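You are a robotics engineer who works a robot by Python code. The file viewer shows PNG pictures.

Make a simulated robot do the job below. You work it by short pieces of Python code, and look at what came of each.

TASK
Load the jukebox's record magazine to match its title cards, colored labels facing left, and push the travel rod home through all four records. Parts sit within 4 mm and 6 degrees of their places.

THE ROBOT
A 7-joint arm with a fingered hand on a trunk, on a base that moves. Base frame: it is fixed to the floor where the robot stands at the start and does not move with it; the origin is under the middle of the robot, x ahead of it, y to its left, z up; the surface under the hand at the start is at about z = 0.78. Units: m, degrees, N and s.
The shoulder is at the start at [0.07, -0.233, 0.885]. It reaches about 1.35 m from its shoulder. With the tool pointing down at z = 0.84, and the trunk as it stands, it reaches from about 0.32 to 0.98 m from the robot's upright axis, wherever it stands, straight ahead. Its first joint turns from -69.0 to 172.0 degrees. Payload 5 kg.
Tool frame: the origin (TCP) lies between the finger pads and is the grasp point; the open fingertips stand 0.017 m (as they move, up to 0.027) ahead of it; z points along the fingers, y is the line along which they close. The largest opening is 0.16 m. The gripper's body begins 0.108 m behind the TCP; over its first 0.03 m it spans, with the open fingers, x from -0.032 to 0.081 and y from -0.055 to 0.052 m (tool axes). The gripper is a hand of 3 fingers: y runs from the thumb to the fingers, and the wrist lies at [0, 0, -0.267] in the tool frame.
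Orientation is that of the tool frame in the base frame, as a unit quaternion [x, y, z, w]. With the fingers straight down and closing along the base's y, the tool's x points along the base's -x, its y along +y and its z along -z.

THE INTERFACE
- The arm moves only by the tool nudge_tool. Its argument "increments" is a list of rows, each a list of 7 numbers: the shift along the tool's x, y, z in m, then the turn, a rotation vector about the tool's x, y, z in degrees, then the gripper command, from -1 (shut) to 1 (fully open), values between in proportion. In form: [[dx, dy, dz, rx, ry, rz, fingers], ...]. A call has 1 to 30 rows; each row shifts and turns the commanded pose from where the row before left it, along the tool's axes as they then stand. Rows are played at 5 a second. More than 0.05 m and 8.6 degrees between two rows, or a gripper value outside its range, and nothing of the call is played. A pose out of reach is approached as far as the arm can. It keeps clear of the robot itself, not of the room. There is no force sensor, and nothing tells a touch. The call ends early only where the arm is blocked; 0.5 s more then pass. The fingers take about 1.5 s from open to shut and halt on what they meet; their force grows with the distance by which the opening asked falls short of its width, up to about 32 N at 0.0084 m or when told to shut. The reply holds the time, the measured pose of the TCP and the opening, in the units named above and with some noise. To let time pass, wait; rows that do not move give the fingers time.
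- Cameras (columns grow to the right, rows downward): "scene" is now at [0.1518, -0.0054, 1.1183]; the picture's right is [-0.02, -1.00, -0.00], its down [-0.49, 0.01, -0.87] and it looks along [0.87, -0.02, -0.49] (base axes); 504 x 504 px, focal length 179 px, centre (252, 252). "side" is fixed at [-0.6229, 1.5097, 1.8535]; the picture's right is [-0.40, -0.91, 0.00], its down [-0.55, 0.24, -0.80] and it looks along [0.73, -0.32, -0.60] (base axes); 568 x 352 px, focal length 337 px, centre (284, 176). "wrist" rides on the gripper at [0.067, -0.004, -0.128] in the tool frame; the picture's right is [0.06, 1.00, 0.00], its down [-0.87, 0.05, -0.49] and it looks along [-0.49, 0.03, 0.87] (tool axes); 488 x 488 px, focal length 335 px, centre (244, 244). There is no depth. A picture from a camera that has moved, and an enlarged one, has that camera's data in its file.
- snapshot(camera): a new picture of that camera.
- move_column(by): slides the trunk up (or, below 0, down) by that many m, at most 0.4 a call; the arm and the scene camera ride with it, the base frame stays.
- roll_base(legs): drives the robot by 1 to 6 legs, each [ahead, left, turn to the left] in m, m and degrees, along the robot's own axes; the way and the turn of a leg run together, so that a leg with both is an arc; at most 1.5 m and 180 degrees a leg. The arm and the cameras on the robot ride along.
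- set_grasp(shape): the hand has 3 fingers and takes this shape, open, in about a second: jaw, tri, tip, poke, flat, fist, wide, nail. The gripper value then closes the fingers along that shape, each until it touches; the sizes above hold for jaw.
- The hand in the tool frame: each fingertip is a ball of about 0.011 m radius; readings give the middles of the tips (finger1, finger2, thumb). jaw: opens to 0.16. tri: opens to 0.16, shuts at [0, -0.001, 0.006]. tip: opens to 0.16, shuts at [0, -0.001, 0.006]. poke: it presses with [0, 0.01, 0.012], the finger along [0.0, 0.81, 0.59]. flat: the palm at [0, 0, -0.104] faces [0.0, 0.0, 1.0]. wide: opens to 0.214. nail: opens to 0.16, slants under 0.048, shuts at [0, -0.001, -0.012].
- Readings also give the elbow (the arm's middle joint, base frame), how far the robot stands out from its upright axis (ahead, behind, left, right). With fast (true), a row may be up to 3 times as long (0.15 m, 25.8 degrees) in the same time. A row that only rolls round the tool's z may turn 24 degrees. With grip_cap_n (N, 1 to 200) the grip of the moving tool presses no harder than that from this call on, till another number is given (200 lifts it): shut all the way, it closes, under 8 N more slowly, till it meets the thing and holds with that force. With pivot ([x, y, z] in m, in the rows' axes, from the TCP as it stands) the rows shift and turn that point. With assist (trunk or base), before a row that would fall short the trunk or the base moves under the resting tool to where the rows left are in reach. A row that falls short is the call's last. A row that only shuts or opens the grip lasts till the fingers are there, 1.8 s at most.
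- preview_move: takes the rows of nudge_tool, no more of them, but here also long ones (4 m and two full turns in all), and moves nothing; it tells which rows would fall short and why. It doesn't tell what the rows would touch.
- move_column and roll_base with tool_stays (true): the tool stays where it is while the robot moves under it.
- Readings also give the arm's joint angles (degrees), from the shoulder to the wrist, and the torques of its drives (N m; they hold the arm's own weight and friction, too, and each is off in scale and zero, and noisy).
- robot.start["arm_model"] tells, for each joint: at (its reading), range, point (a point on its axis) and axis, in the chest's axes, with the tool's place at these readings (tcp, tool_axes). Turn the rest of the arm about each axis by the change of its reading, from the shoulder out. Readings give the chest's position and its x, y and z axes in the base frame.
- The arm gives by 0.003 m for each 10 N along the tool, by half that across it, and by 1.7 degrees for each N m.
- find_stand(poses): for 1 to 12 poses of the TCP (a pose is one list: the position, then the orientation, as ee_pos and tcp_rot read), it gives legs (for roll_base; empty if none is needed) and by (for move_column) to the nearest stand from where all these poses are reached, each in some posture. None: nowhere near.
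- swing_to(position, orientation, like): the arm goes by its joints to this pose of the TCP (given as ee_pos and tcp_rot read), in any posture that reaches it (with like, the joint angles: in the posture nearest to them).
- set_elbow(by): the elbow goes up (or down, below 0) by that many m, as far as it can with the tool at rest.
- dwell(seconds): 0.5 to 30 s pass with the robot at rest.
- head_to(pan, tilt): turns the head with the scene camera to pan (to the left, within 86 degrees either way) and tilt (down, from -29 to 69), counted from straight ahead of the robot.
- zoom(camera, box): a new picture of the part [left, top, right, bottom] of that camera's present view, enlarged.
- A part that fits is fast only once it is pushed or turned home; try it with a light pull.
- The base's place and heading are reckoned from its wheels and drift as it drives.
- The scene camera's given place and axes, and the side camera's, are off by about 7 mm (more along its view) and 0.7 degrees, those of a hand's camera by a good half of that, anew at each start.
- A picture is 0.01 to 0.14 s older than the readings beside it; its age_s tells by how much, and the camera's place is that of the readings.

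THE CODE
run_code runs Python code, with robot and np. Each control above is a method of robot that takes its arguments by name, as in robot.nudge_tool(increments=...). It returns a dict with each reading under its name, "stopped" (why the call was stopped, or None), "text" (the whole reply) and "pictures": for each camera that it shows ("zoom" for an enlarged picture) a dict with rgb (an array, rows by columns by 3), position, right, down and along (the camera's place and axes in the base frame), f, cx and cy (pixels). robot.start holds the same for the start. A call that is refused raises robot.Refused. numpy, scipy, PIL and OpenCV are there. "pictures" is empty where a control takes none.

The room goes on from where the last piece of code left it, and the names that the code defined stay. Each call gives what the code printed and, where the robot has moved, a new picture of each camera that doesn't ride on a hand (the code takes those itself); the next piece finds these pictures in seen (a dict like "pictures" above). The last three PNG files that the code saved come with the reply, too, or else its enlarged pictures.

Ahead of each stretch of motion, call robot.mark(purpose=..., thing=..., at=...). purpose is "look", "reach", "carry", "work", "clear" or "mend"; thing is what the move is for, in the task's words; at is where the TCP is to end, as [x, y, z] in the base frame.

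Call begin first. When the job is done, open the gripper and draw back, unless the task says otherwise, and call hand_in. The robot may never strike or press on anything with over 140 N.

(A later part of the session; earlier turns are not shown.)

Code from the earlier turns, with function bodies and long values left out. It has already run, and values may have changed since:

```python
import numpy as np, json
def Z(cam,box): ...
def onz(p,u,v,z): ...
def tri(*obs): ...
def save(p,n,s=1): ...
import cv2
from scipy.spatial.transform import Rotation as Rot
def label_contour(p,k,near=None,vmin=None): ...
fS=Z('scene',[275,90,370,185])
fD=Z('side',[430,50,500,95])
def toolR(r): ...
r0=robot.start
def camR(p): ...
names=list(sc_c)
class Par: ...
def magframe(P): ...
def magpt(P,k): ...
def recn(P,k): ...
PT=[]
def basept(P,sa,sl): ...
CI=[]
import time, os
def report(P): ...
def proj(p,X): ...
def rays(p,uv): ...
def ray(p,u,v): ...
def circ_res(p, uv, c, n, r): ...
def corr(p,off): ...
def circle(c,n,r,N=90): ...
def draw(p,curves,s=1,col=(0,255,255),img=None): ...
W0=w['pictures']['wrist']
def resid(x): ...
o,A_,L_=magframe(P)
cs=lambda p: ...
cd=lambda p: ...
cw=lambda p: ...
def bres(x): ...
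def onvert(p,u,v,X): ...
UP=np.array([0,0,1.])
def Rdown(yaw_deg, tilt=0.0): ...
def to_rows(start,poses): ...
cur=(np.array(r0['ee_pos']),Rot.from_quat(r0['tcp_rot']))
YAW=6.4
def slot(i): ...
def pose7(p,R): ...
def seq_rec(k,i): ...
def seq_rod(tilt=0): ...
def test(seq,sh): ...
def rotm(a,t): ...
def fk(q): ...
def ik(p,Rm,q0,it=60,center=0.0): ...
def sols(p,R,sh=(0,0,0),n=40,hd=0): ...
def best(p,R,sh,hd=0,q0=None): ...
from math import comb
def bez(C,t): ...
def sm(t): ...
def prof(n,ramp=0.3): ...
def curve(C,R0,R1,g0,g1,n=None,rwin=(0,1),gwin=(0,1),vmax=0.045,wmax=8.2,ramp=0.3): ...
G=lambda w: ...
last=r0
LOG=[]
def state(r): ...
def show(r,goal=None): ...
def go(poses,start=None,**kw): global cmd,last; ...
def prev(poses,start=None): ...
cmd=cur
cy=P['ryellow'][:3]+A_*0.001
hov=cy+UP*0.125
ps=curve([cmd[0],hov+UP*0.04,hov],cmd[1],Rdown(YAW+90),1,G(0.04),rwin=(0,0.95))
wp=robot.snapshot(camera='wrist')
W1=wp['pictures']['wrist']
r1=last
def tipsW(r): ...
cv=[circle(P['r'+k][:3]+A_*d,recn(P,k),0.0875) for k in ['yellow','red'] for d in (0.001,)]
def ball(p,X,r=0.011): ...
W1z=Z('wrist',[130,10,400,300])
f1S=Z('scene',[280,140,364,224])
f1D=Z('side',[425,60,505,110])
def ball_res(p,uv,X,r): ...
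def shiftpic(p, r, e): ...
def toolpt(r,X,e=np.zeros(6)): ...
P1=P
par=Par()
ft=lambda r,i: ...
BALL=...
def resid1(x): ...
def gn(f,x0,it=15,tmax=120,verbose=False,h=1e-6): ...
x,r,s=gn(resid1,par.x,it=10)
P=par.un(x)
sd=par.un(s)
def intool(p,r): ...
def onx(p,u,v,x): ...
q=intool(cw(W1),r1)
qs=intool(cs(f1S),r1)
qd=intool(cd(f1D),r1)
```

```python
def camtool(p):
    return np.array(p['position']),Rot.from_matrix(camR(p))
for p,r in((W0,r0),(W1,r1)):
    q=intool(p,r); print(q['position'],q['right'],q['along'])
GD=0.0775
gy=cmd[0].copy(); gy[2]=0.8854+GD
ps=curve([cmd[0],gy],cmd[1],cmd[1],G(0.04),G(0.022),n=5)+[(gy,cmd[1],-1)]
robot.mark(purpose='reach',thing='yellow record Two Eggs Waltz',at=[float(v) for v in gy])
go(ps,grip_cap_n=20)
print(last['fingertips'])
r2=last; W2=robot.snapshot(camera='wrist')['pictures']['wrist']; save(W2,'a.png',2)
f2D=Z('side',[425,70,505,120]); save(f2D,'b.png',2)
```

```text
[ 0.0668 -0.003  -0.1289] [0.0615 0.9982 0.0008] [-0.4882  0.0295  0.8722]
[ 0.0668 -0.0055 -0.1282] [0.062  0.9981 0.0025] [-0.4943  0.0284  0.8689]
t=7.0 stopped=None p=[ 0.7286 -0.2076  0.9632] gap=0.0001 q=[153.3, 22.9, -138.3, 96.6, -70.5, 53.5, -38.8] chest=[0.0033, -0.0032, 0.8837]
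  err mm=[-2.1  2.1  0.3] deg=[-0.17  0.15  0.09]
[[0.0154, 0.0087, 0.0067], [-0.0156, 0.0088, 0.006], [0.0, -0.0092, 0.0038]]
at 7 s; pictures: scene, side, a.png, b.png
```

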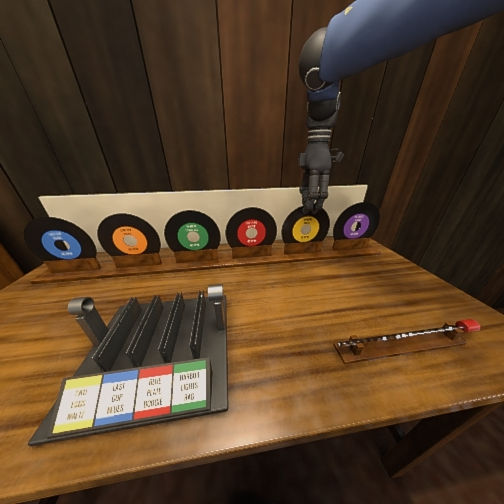

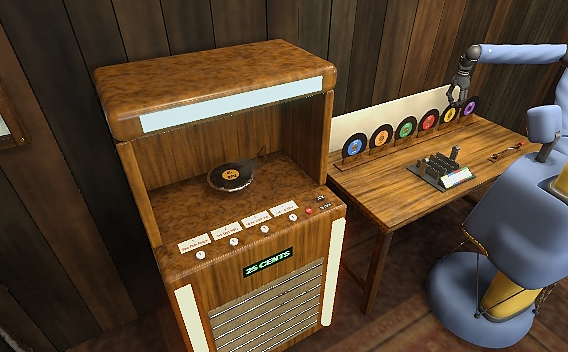

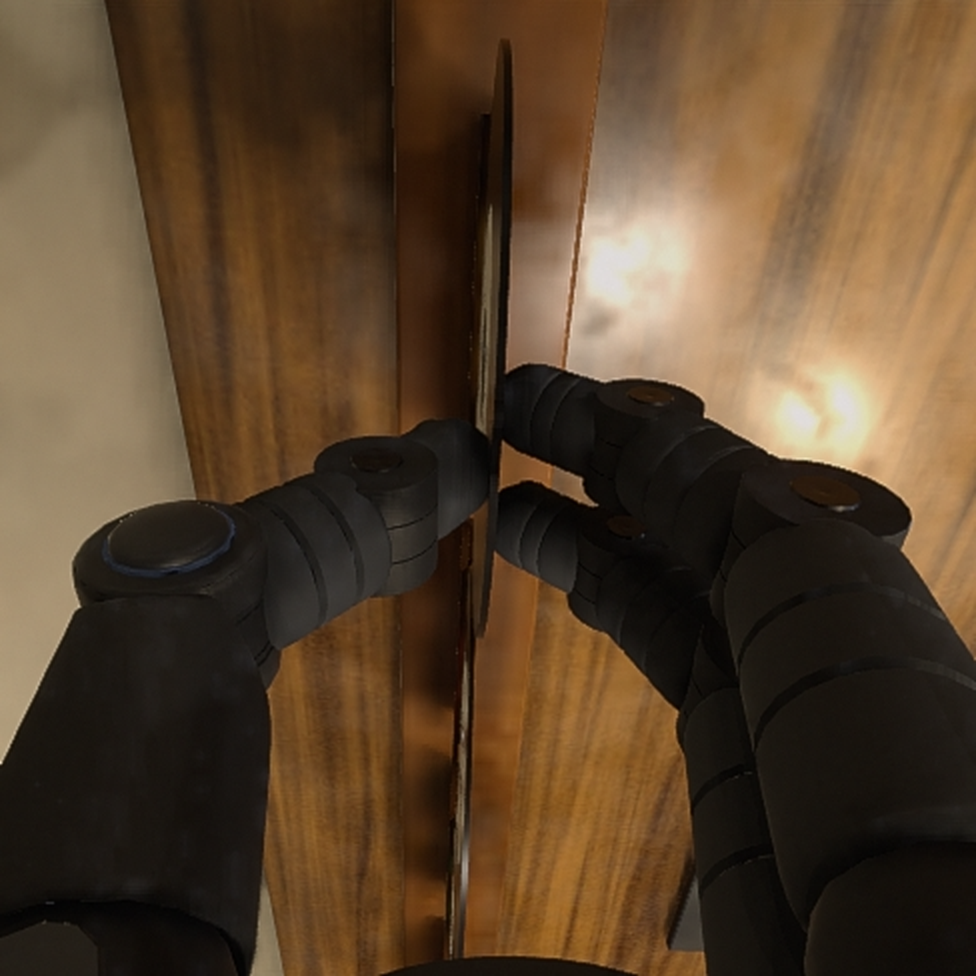

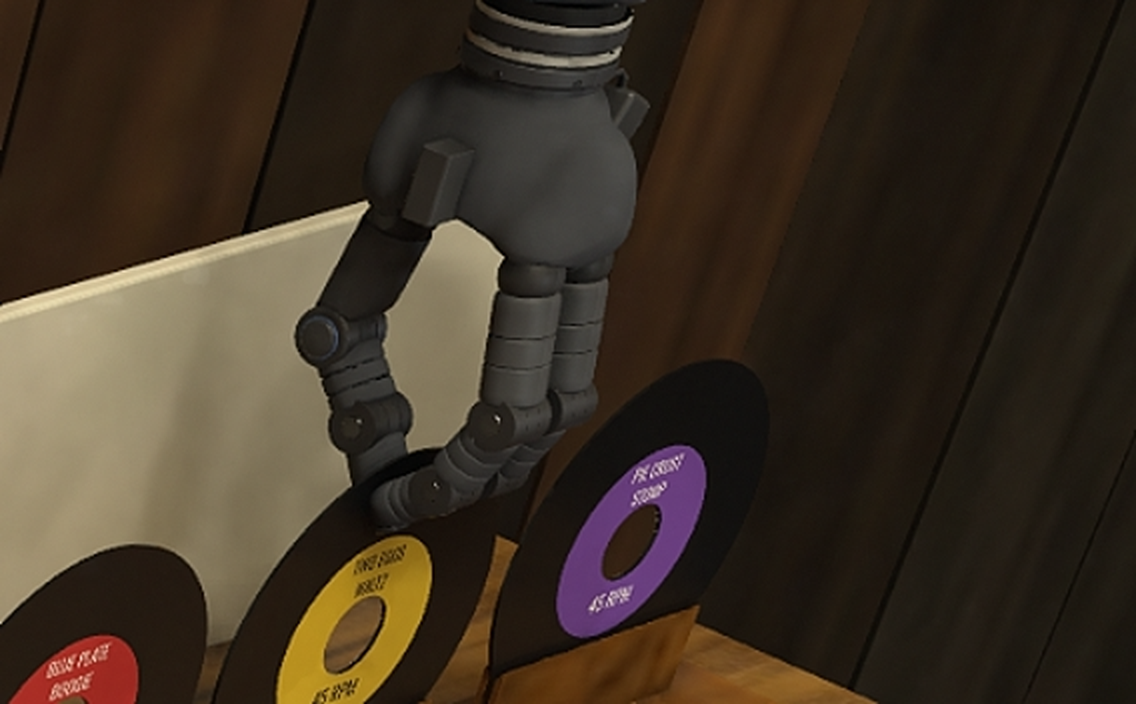

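```python
up1=gy+UP*0.07
ps=curve([cmd[0],up1],cmd[1],cmd[1],-1,-1,n=5)
robot.mark(purpose='carry',thing='yellow record Two Eggs Waltz',at=[float(v) for v in slot(1)+UP*GD])
go(ps)
print(last['fingertips'])
r3=last; W3=robot.snapshot(camera='wrist')['pictures']['wrist']; save(W3,'a.png',2)
def zoom_at(cam,X,half):
    p=robot.snapshot(camera=cam)['pictures'][cam]; u,v=proj(corr(p,P[cam]),X); H,W=p['rgb'].shape[:2]
    hv=half*H/W
    u=np.clip(u,half,W-half); v=np.clip(v,hv,H-hv)
    return Z(cam,[int(round(u-half)),int(round(v-hv)),int(round(u+half)),int(round(v+hv))])
c_=up1-UP*GD
h3S=zoom_at('scene',c_,42); h3D=zoom_at('side',c_,40)
save(h3S,'b.png',1.5); save(h3D,'c.png',2)
```

```text
t=8.4 stopped=None p=[ 0.7287 -0.2083  1.0348] gap=0.0001 q=[156.8, 18.5, -141.5, 89.7, -75.6, 60.6, -47.5] chest=[0.003, -0.0029, 0.8837]
  err mm=[-2.   1.4  1.9] deg=[-0.09  0.08  0.09]
[[0.0154, 0.0087, 0.0067], [-0.0156, 0.0088, 0.006], [0.0, -0.0092, 0.0038]]
at 8 s; pictures: scene, side, a.png, b.png, c.png
```

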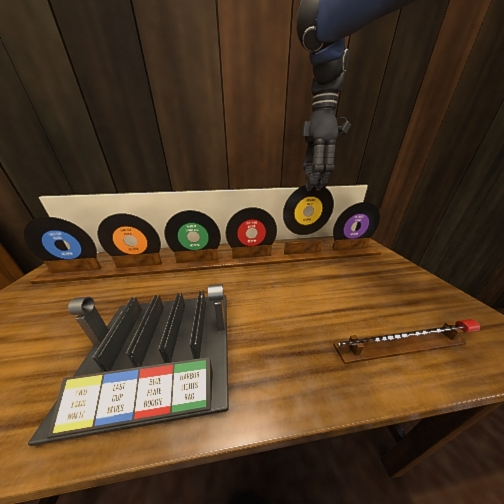

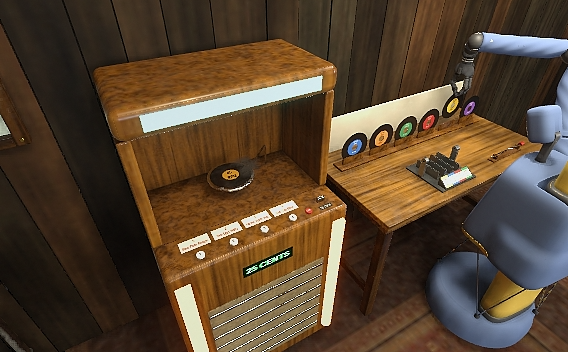

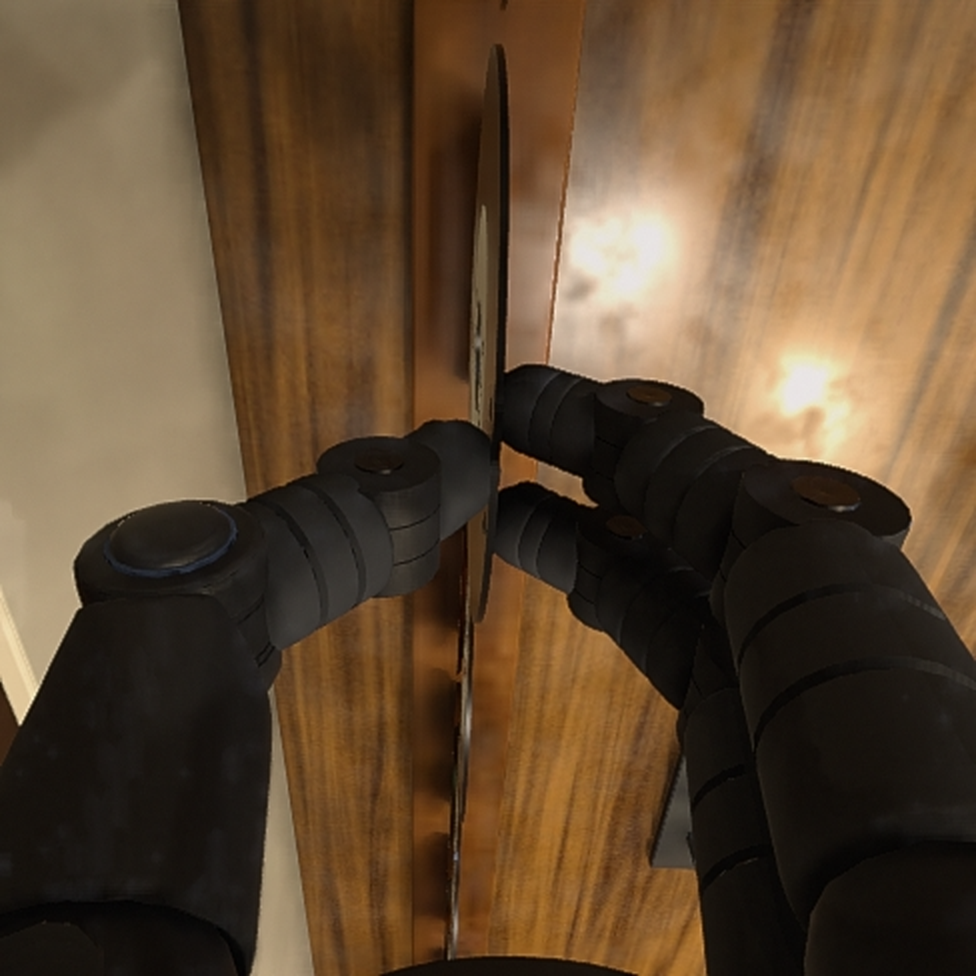

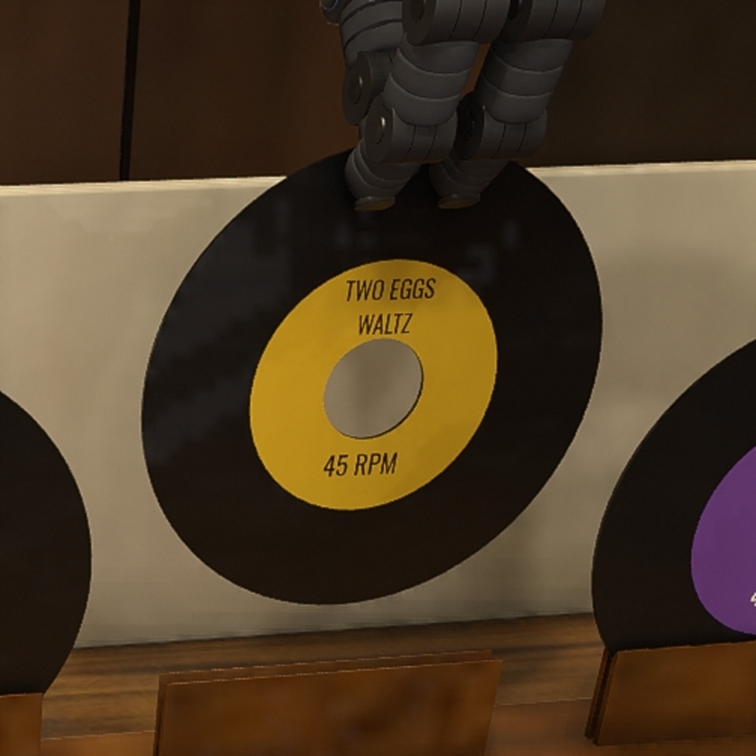

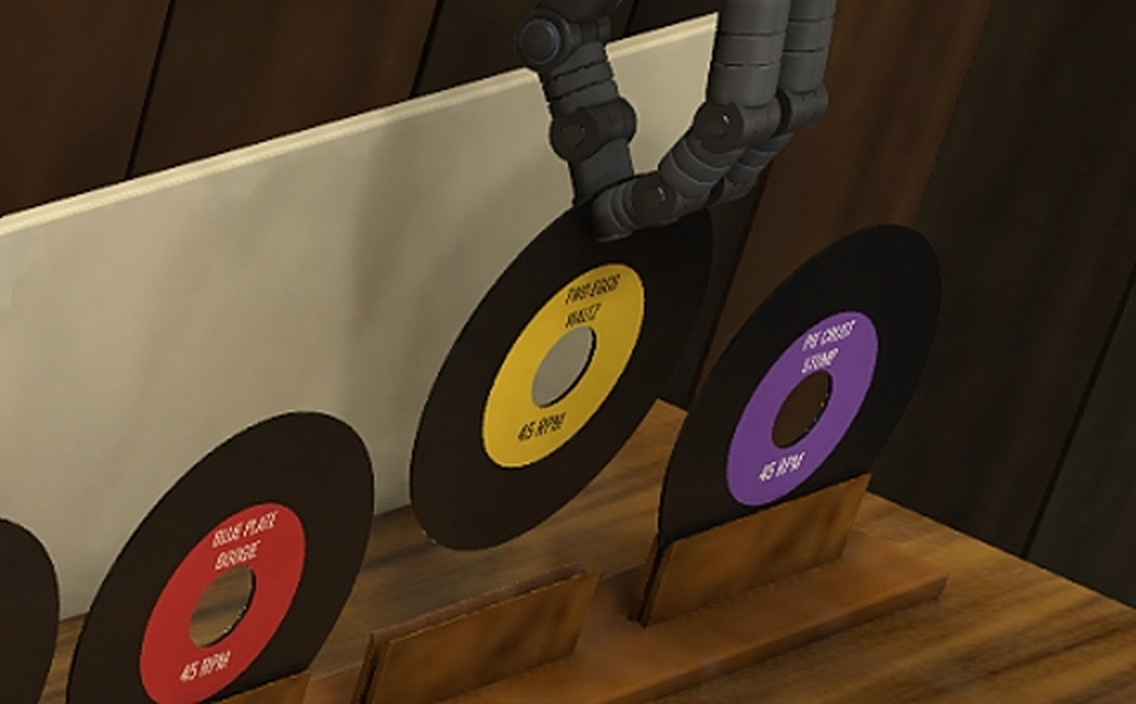

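```python
def fit_rec(obs,c0,n0,rl=0.0471):
    # obs: list of (corrected picture, contour, radius, sigma)
    a=np.cross(n0,UP); a/=np.linalg.norm(a); b=np.cross(n0,a)
    N=lambda x:(n0+a*x[3]+b*x[4])/np.linalg.norm(n0+a*x[3]+b*x[4])
    f=lambda x:np.concatenate([circ_res(p,uv,x[:3],N(x),r)/s for p,uv,r,s in obs])
    x,r,s=gn(f,[*c0,0,0],it=20)
    return x[:3],N(x),np.sqrt(np.mean(r**2)),s
c,n,rms,s=fit_rec([(cs(h3S),label_contour(h3S,'yellow')[::6],0.0471,1),(cd(h3D),label_contour(h3D,'yellow')[::3],0.0471,1)],c_,-A_)
pos,R=state(last)
print(c,n,rms,s); print('in tool',R.inv().apply(c-pos),R.inv().apply(n),np.degrees(np.arcsin(R.inv().apply(n))))
for p,r in((W2,r2),(W3,r3)):
    q=intool(p,r); print(q['position'],q['right'],q['along'])
q=cw(W3); W3z=Z('wrist',[110,10,420,320]); q=cw(W3z)
save(draw(q,[circle(c-n*d,n,0.0875) for d in (0.002,)],2),'a.png')
q=intool(cw(W3),r3)
for nm,u,v,xx in [('f dist',648,396,0.027),('f mid',826,491,0.029),('f2 dist',624,524,-0.003),('t dist',379,461,0.012),('t mid',172,535,0.016)]: print(nm,onx(q,u/2,v/2,xx))
```

```text
[ 0.7303 -0.2089  0.9502] [-0.9917 -0.1194 -0.0475] 0.36957951463123234 [0.0002 0.0001 0.0001 0.0027 0.0035]
in tool [ 0.0007 -0.0017  0.0846] [0.0066 0.9988 0.049 ] [ 0.3778 87.1687  2.806 ]
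[ 0.0674 -0.0055 -0.1282] [0.0628 0.9981 0.0022] [-0.4917  0.0289  0.8703]
[ 0.0671 -0.0048 -0.128 ] [0.0639 0.998  0.0014] [-0.4931  0.0304  0.8695]
f dist [ 0.027   0.0282 -0.0127]
f mid [ 0.029   0.0452 -0.0511]
f2 dist [-0.003   0.0285 -0.0113]
t dist [ 0.012  -0.023  -0.0167]
t mid [ 0.016  -0.0482 -0.0512]
at 8 s; pictures: a.png
```

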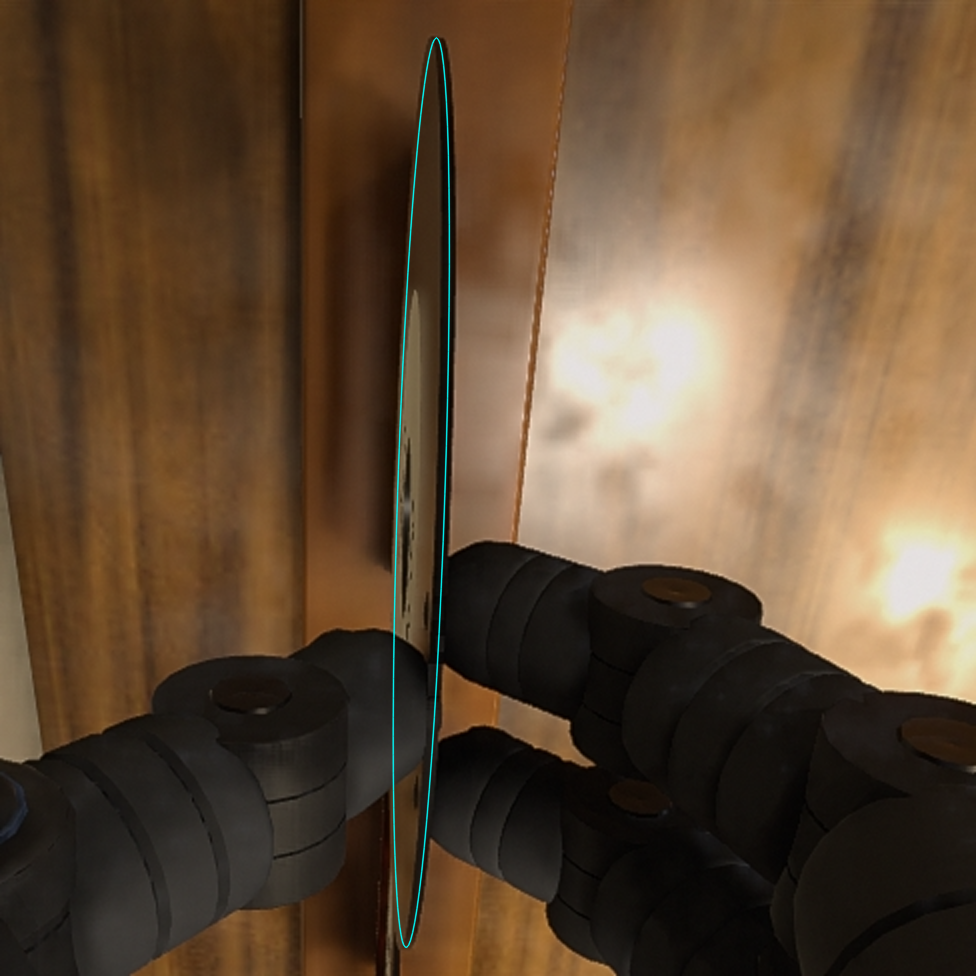

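```python
def rim_in_tool(p,r,uv):
    q=intool(cw(p),r); d=rays(q,uv)[:,[0,2]]; d/=np.linalg.norm(d,axis=1)[:,None]
    m=d.sum(0); m/=np.linalg.norm(m); half=np.arccos(d[0]@d[1])/2
    return q['position'][[0,2]]+m*0.0875/np.sin(half)
print(rim_in_tool(W2,r2,np.array([(505,40),(482,636)])/2),rim_in_tool(W3,r3,np.array([(498,45),(480,621)])/2))
before=Z('wrist',[200,270,280,350])
d=robot.dwell(seconds=1); show(d); print(d['fingertips'])
after=Z('wrist',[200,270,280,350])
save(np.hstack([before['rgb'],after['rgb']]),'a.png',1.5)
h=zoom_at('scene',c_,42)
print(cv2.fitEllipse(label_contour(h3S,'yellow').astype(np.float32)),cv2.fitEllipse(label_contour(h,'yellow').astype(np.float32)),h['cx'],h['cy'],h3S['cx'],h3S['cy'])
```

```text
[0.0019 0.0776] [0.0005 0.0852]
t=9.4 stopped=None p=[ 0.7289 -0.208   1.0343] gap=0.0001 q=[156.8, 18.4, -141.5, 89.7, -75.7, 60.6, -47.6] chest=[0.0032, -0.003, 0.8837]
[[0.0154, 0.0087, 0.0067], [-0.0156, 0.0088, 0.006], [0.0, -0.0092, 0.0038]]
((248.88002014160156, 256.5111999511719), (146.55120849609375, 181.9884796142578), 43.74290466308594) ((248.34054565429688, 257.0536804199219), (146.3969268798828, 182.0511016845703), 43.872196197509766) -90.0 504.0 -90.0 504.0
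at 9 s; pictures: scene, side, a.png
```

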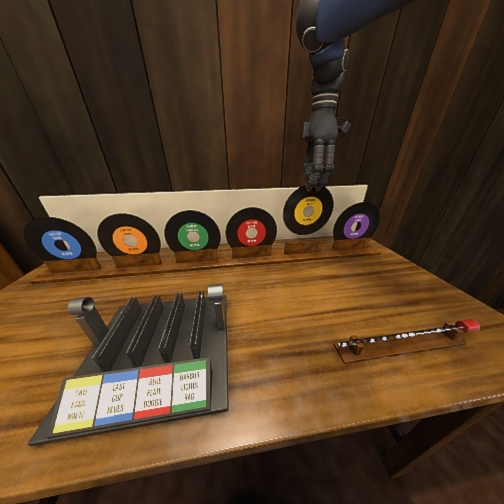

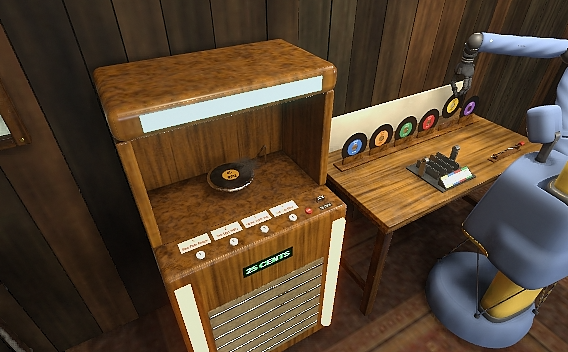

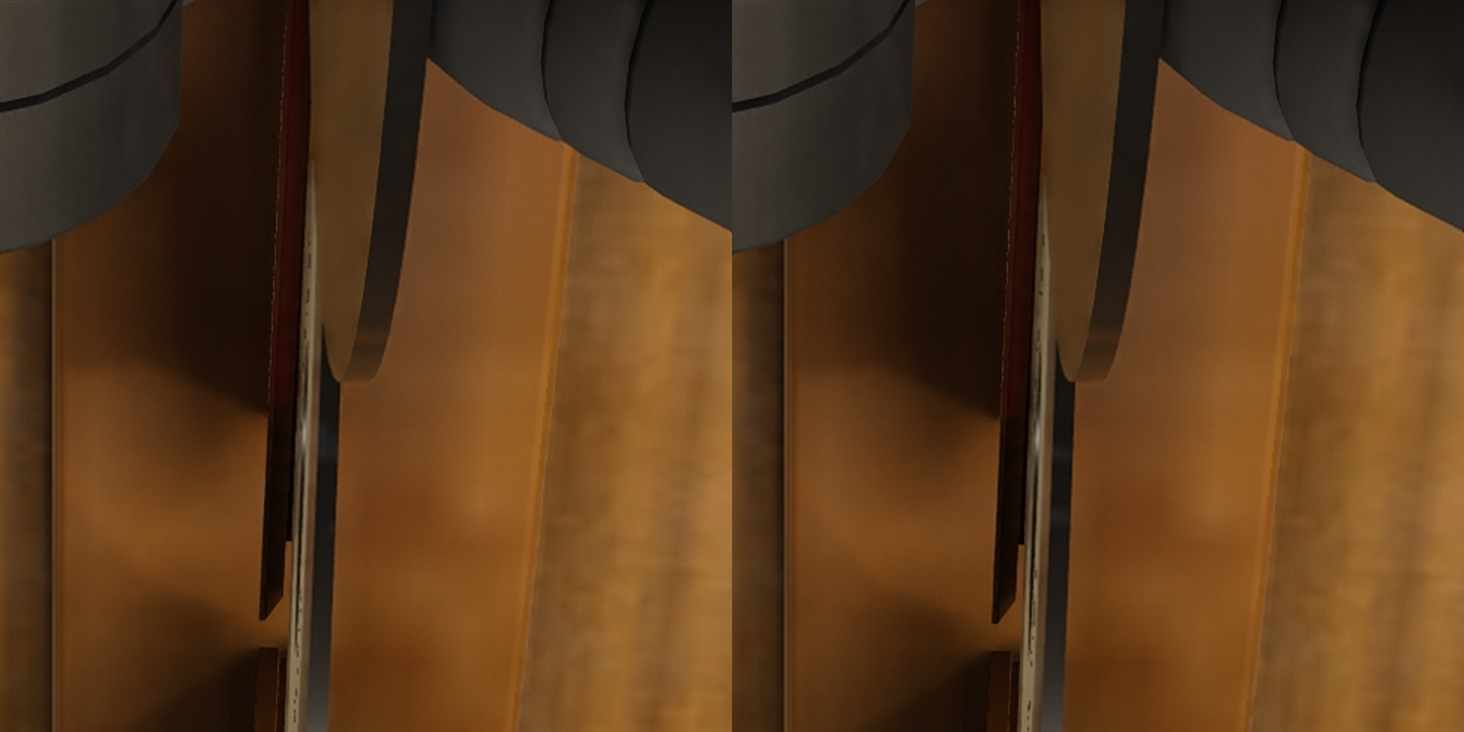

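```python
o,A_,L_=magframe(P); YAW=np.degrees(P['mag'][2])
def tool_for(c_goal,n_goal,c_t,n_t,R_nom):
    # smallest turn of R_nom that brings the held record's normal n_t onto n_goal
    n=R_nom.apply(n_t); ax=np.cross(n,n_goal); Rr=Rot.from_rotvec(ax/np.linalg.norm(ax)*np.arcsin(np.linalg.norm(ax)))*R_nom
    return c_goal-Rr.apply(c_t),Rr
inrack=set(names)-{'yellow'}; inmag=[]
OFF=np.zeros(3)
def clearance(poses,c_t,n_t,start):
    pts=np.vstack([circle(c_t,n_t,r,48) for r in (0.0875,0.06,0.03)]); out={}
    pp=[(start[0],start[1],0)]+list(poses)
    o,A,L=magframe(P)
    for j in range(len(pp)-1):
      for f in (0.25,0.5,0.75,1):
        p=pp[j][0]*(1-f)+pp[j+1][0]*f; R=Rot.from_rotvec((pp[j+1][1]*pp[j][1].inv()).as_rotvec()*f)*pp[j][1]
        X=p+R.apply(pts); M=np.c_[(X-o)@A,(X-o)@L,X[:,2]]
        def box(nm,lo,hi):
            d=np.linalg.norm(np.maximum(0,np.maximum(np.array(lo)-M,M-np.array(hi))),axis=1).min(); out[nm]=min(out.get(nm,9),d)
        def disc(nm,c,n):
            v=X-c; h=v@n; r=np.linalg.norm(v-np.outer(h,n),axis=1); d=np.hypot(h,np.maximum(0,r-0.0875)).min(); out[nm]=min(out.get(nm,9),d)
        box('postL',[-.02,.108,0],[.02,.129,.9005]); box('postR',[-.02,-.131,0],[.02,-.104,.9005]); box('walls',[-.07,-.08,0],[.07,.08,.837])
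        for k in inrack: disc(k,P['r'+k][:3],A)
        for i in inmag: disc('slot%d'%i,slot(i),L)
    return {k:round(v*1e3) for k,v in out.items() if v<0.08}
pos,R=state(last)
c_t=R.inv().apply(c-n*0.001-pos); n_t=R.inv().apply(n); c_t[2]=0.085
HOV=0.8367+0.015+0.0875
cg=slot(1).copy(); cg[2]=HOV
ph,Rh=tool_for(cg,L_,c_t,n_t,Rdown(YAW))
st=state(last)
ps=curve([st[0],st[0]-A_*0.10+UP*0.05,ph+UP*0.16+A_*0.03,ph],st[1],Rh,-1,-1,rwin=(0.08,0.85),vmax=0.042)
print(len(ps),clearance(ps,c_t,n_t,st),prev(ps,st), max(p[0][2] for p in ps))
```

```text
19 {'postL': 33, 'postR': 52, 'walls': 15, 'purple': 26, 'red': 27} every row is in reach 1.1113626378449535
at 9 s; pictures: scene, side
```

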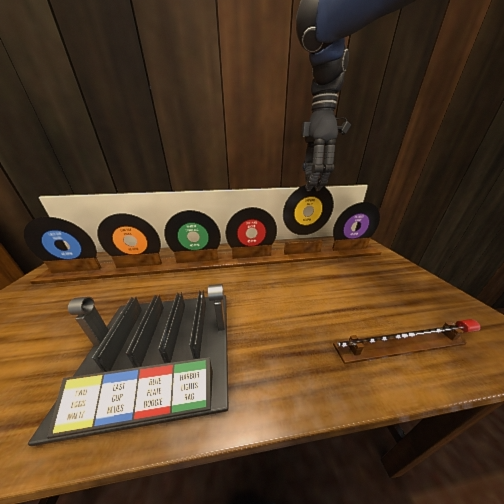

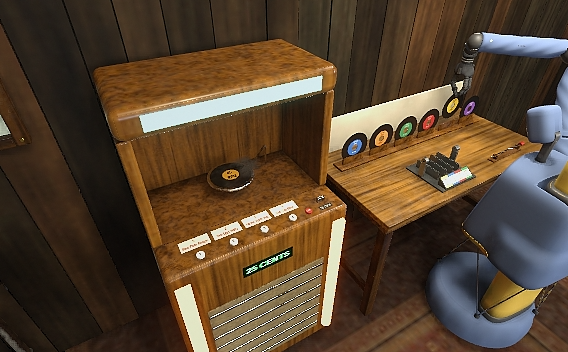

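```python
robot.mark(purpose='carry',thing='yellow record Two Eggs Waltz',at=[float(v) for v in ph-UP*(HOV-0.8853)])
go(ps,start=st)
print(last['fingertips'])
r4=last; W4=robot.snapshot(camera='wrist')['pictures']['wrist']
h4S=zoom_at('scene',cg-UP*0.01,95); h4D=zoom_at('side',cg-UP*0.02,46)
def slotlines(i):
    return [np.array([magpt(P,f'{i}n{s}'),magpt(P,f'{i}f{s}')]) for s in 'lr']
SL=sum([slotlines(i) for i in (1,2,3,4)],[])
save(draw(cw(W4),SL,2),'a.png'); save(draw(cs(h4S),SL+[circle(cg-L_*0.001,L_,0.0875)],2),'b.png'); save(draw(cd(h4D),SL+[circle(cg+L_*0.001,L_,0.0875)],2),'c.png')
```

```text
t=13.4 stopped=None p=[0.3983 0.2467 1.0231] gap=0.0001 q=[150.1, 2.9, -89.2, 103.6, -68.2, 57.8, 108.7] chest=[0.0032, -0.0003, 0.883]
  err mm=[ 0.4  0.3 -1.1] deg=[-0.17  0.06  0.02]
[[0.0154, 0.0087, 0.0067], [-0.0156, 0.0088, 0.006], [0.0, -0.0092, 0.0038]]
at 13 s; pictures: scene, side, a.png, b.png, c.png
```

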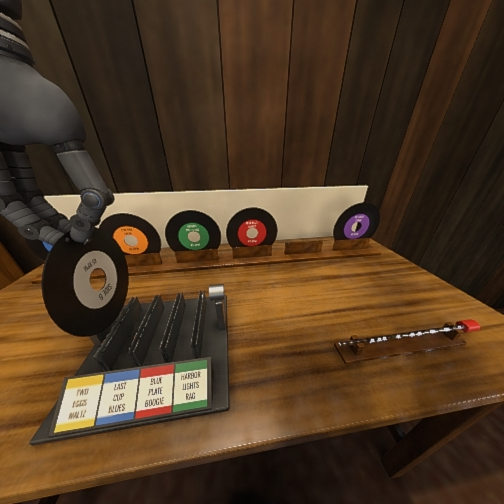

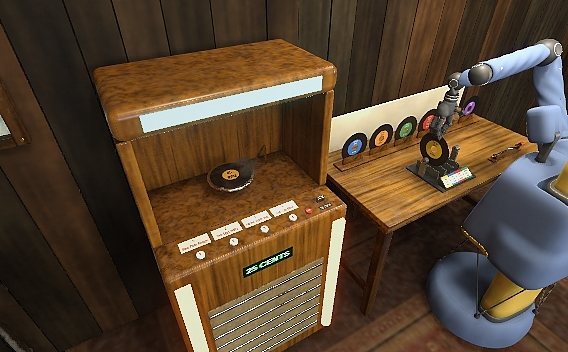

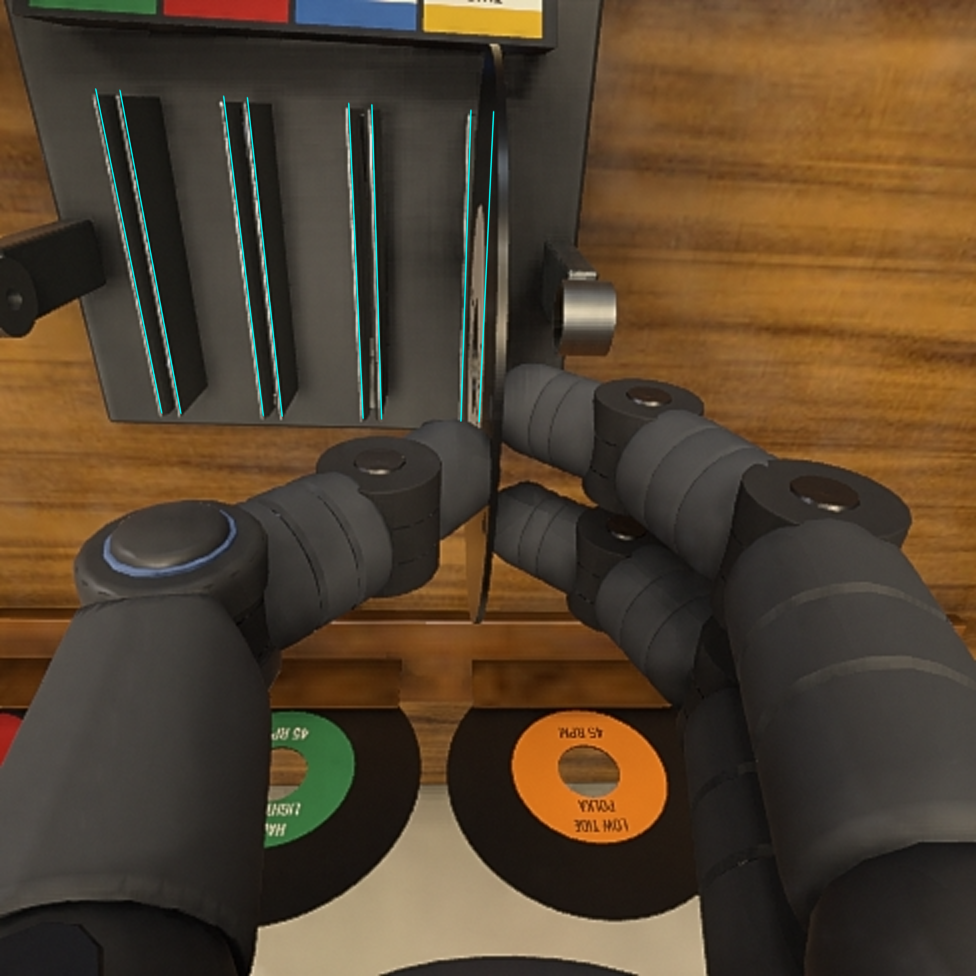

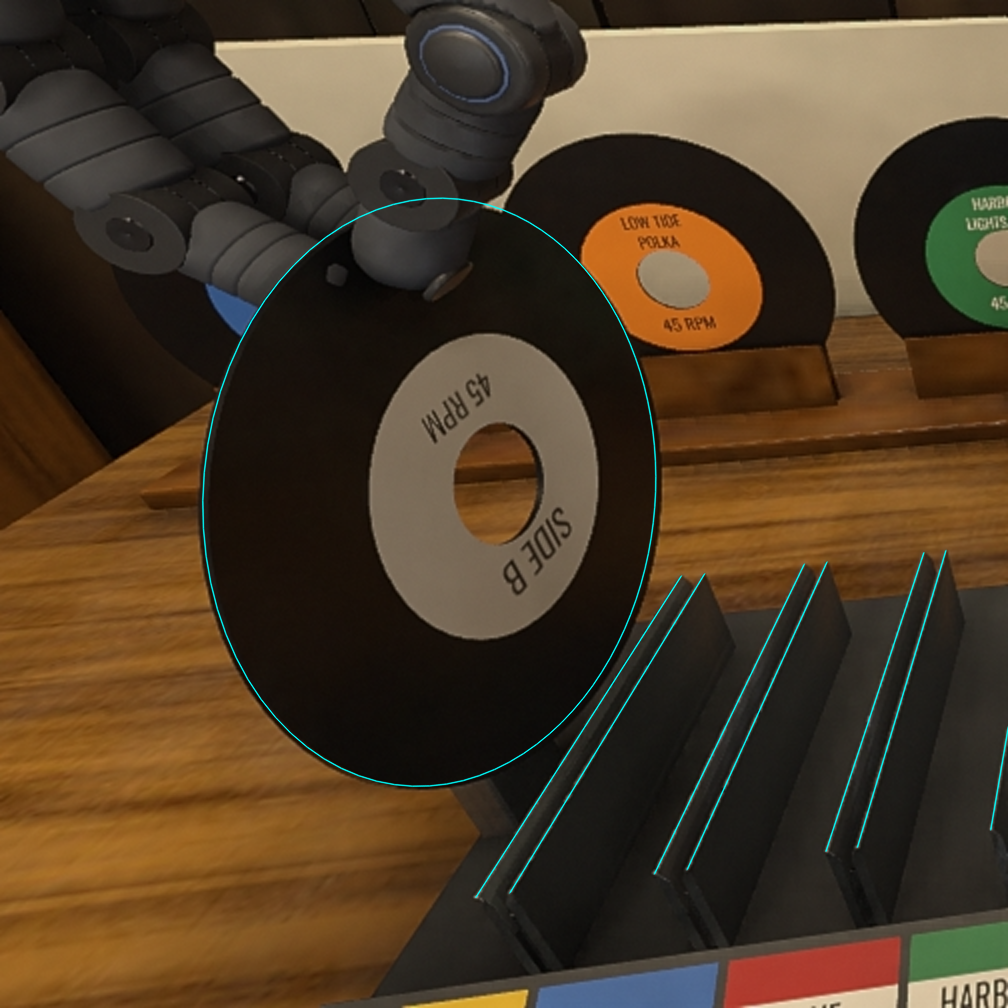

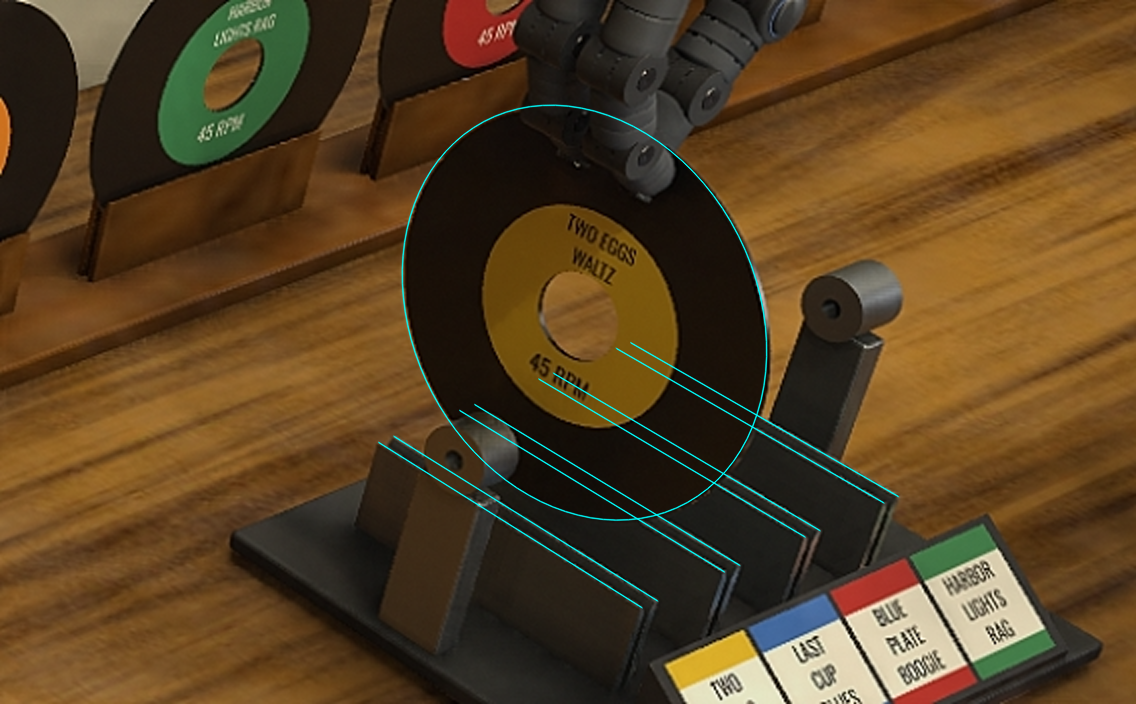

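```python
def edge_pts(p,c,n,r,N=72,search=7,sign=None,minstep=12):
    # sub-pixel colour edges near the projected circle
    im=cv2.GaussianBlur(p['rgb'].astype(np.float32),(0,0),0.8); X=circle(c,n,r,N+1)[:-1]; uv=proj(p,X)
    tg=np.roll(uv,-1,0)-np.roll(uv,1,0); nr=np.c_[tg[:,1],-tg[:,0]]; nr/=np.linalg.norm(nr,axis=1)[:,None]
    nr*=np.sign(np.sum(nr*(uv-uv.mean(0)),1))[:,None]
    t=np.arange(-search,search+.01,0.25); out=[]; H,W=im.shape[:2]
    for q,m in zip(uv,nr):
        s=q+np.outer(t,m)-0.5
        if s.min()<0 or s[:,0].max()>W-1 or s[:,1].max()>H-1: continue
        v=cv2.remap(im,s[:,0:1].astype(np.float32),s[:,1:2].astype(np.float32),cv2.INTER_LINEAR)[:,0].sum(1)
        g=(v[8:]-v[:-8]); g=np.abs(g) if sign is None else g*sign
        j=g.argmax()
        if g[j]>minstep and 0<j<len(g)-1:
            w_=np.maximum(g-0.7*g[j],0)*(np.abs(np.arange(len(g))-j)<8); out.append(q+m*(t[4:-4]@w_/w_.sum()))
    return np.array(out)
def fit_held(pics,c0,n0,show=False):
    # pics: corrected pictures; fits label edge on whichever face each camera sees; c is the mid-plane centre, n the coloured side
    c,n=np.array(c0),np.array(n0)
    for search in (14,7,4):
        obs=[]
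        for p in pics:
            sgn=np.sign((p['position']-c)@n); e=edge_pts(p,c+n*0.001*sgn,n,0.0471,search=search,sign=-1,minstep=25)
            if len(e)>10: obs.append((p,e,sgn))
        a=np.cross(n,UP); a/=np.linalg.norm(a); b=np.cross(n,a)
        N=lambda x:(n+a*x[3]+b*x[4])/np.linalg.norm(n+a*x[3]+b*x[4])
        def f(x):
            r=np.concatenate([circ_res(p,e,x[:3]+N(x)*0.001*sg,N(x),0.0471) for p,e,sg in obs]); return np.sign(r)*np.sqrt(2*np.log1p(r*r/0.5))
        x,r,s=gn(f,[*c,0,0],it=12); c,n=x[:3],N(x)
    return c,n,[len(e) for p,e,sg in obs],np.median(np.abs(r)),s
def inmagf(c,n,i):
    o,A,L=magframe(P); d=c-slot(i); bot=c-0.0875*(UP-n*(n@UP))/np.linalg.norm(UP-n*(n@UP))
    return f"centre along {d@A*1e3:.1f} left {d@L*1e3:.1f} up {d[2]*1e3:.1f} mm; yaw {np.degrees(-n@A):.2f} lean {np.degrees(n[2]):.2f} deg; bottom left {(bot-slot(i))@L*1e3:.1f} mm"
c4,n4,cnt,med,s=fit_held([cs(h4S),cd(h4D)],cg,L_); print(c4,n4,cnt,med,s); print(inmagf(c4,n4,1))
W4z=Z('wrist',[150,20,350,220]); save(draw(cw(W4z),SL+[circle(c4-n4*0.001,n4,0.0875)],2),'a.png')
```

```text
[0.3972 0.2465 0.9378] [-0.1066  0.9942 -0.0098] [72, 72] 0.21748898920855259 [0.0001 0.     0.     0.0012 0.0015]
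centre along 0.0 left -1.3 up 52.5 mm; yaw -0.32 lean -0.56 deg; bottom left -2.2 mm
at 13 s; pictures: a.png
```

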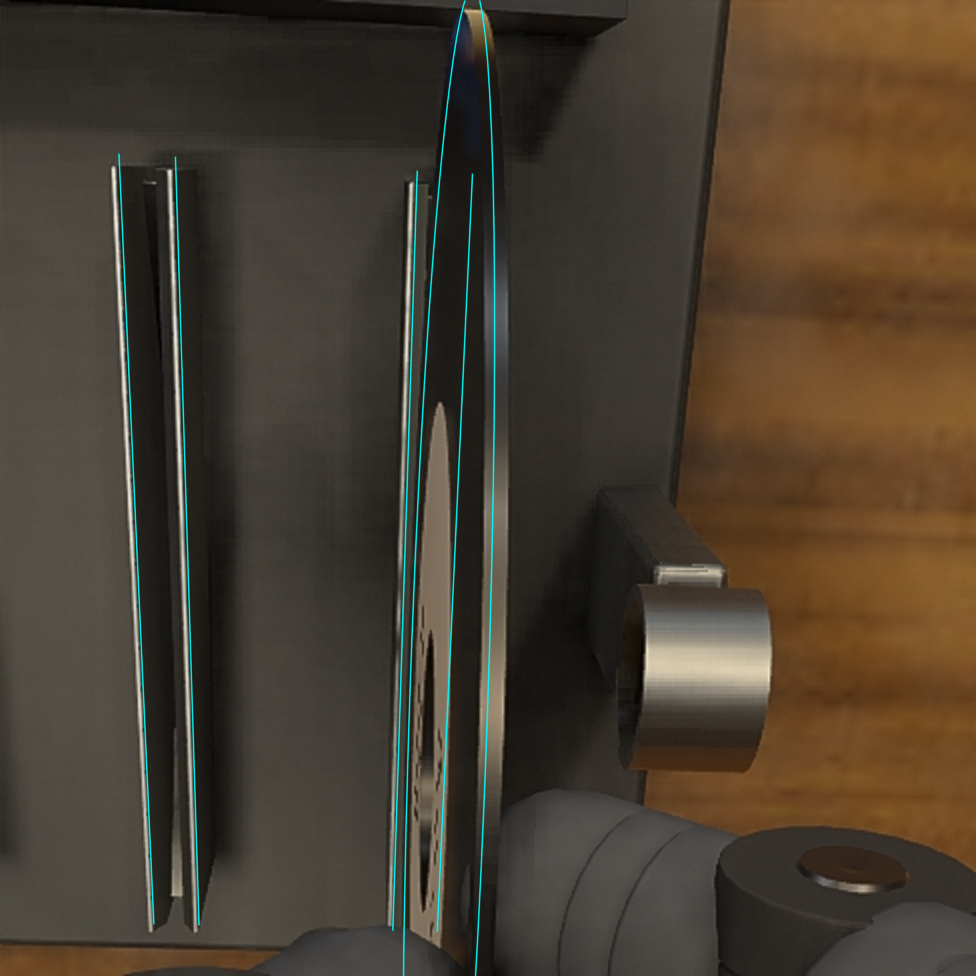

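```python
def seat_path(c,n,i,extra=0.0005):
    o,A,L=magframe(P); ax=np.cross(n,L); dR=Rot.from_rotvec(ax)
    cg=slot(i).copy(); h=c[2]-cg[2]+extra; cg[2]=c[2]
    p1=cg+dR.apply(cmd[0]-c); R1=dR*cmd[1]
    ps=[]
    for fz,fc in ((0.05,0.6),(0.15,1),(0.3,1),(0.48,1),(0.66,1),(0.82,1),(0.93,1),(1,1)):
        ps.append((cmd[0]+(p1-cmd[0])*fc-UP*h*fz,Rot.from_rotvec(ax*fc)*cmd[1],-1))
    return ps
ps=seat_path(c4,n4,1)
robot.mark(purpose='carry',thing='yellow record Two Eggs Waltz',at=[float(v) for v in ps[-1][0]])
go(ps)
print(last['fingertips'],last['joint torques'])
r5=last; W5=robot.snapshot(camera='wrist')['pictures']['wrist']
h5S=zoom_at('scene',slot(1),80); h5D=zoom_at('side',slot(1),46)
c5,n5,cnt,med,s=fit_held([cs(h5S),cd(h5D)],slot(1),L_); print(cnt,med); print(inmagf(c5,n5,1))
save(draw(cw(W5),[],2),'a.png'); save(draw(cs(h5S),[circle(slot(1)-L_*0.001,L_,r) for r in (0.0875,0.019)],2),'b.png'); save(draw(cd(h5D),[circle(slot(1)+L_*0.001,L_,0.0875)],2),'c.png')
```

```text
t=15.5 stopped=None p=[0.3979 0.247  0.9713] gap=0.0001 q=[145.5, 3.1, -88.1, 108.5, -65.5, 51.9, 114.0] chest=[0.0032, -0.0003, 0.8834]
  err mm=[0.  0.2 0.1] deg=[-0.04  0.04 -0.31]
[[0.0154, 0.0087, 0.0067], [-0.0156, 0.0088, 0.006], [0.0, -0.0092, 0.0038]] [37.0, 16.54, 14.36, -13.01, 0.56, -0.22, -0.08]
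[72, 66] 0.14580177223998492
centre along 0.1 left 0.1 up -0.1 mm; yaw -0.26 lean 0.02 deg; bottom left 0.1 mm
at 15 s; pictures: scene, side, a.png, b.png, c.png
```

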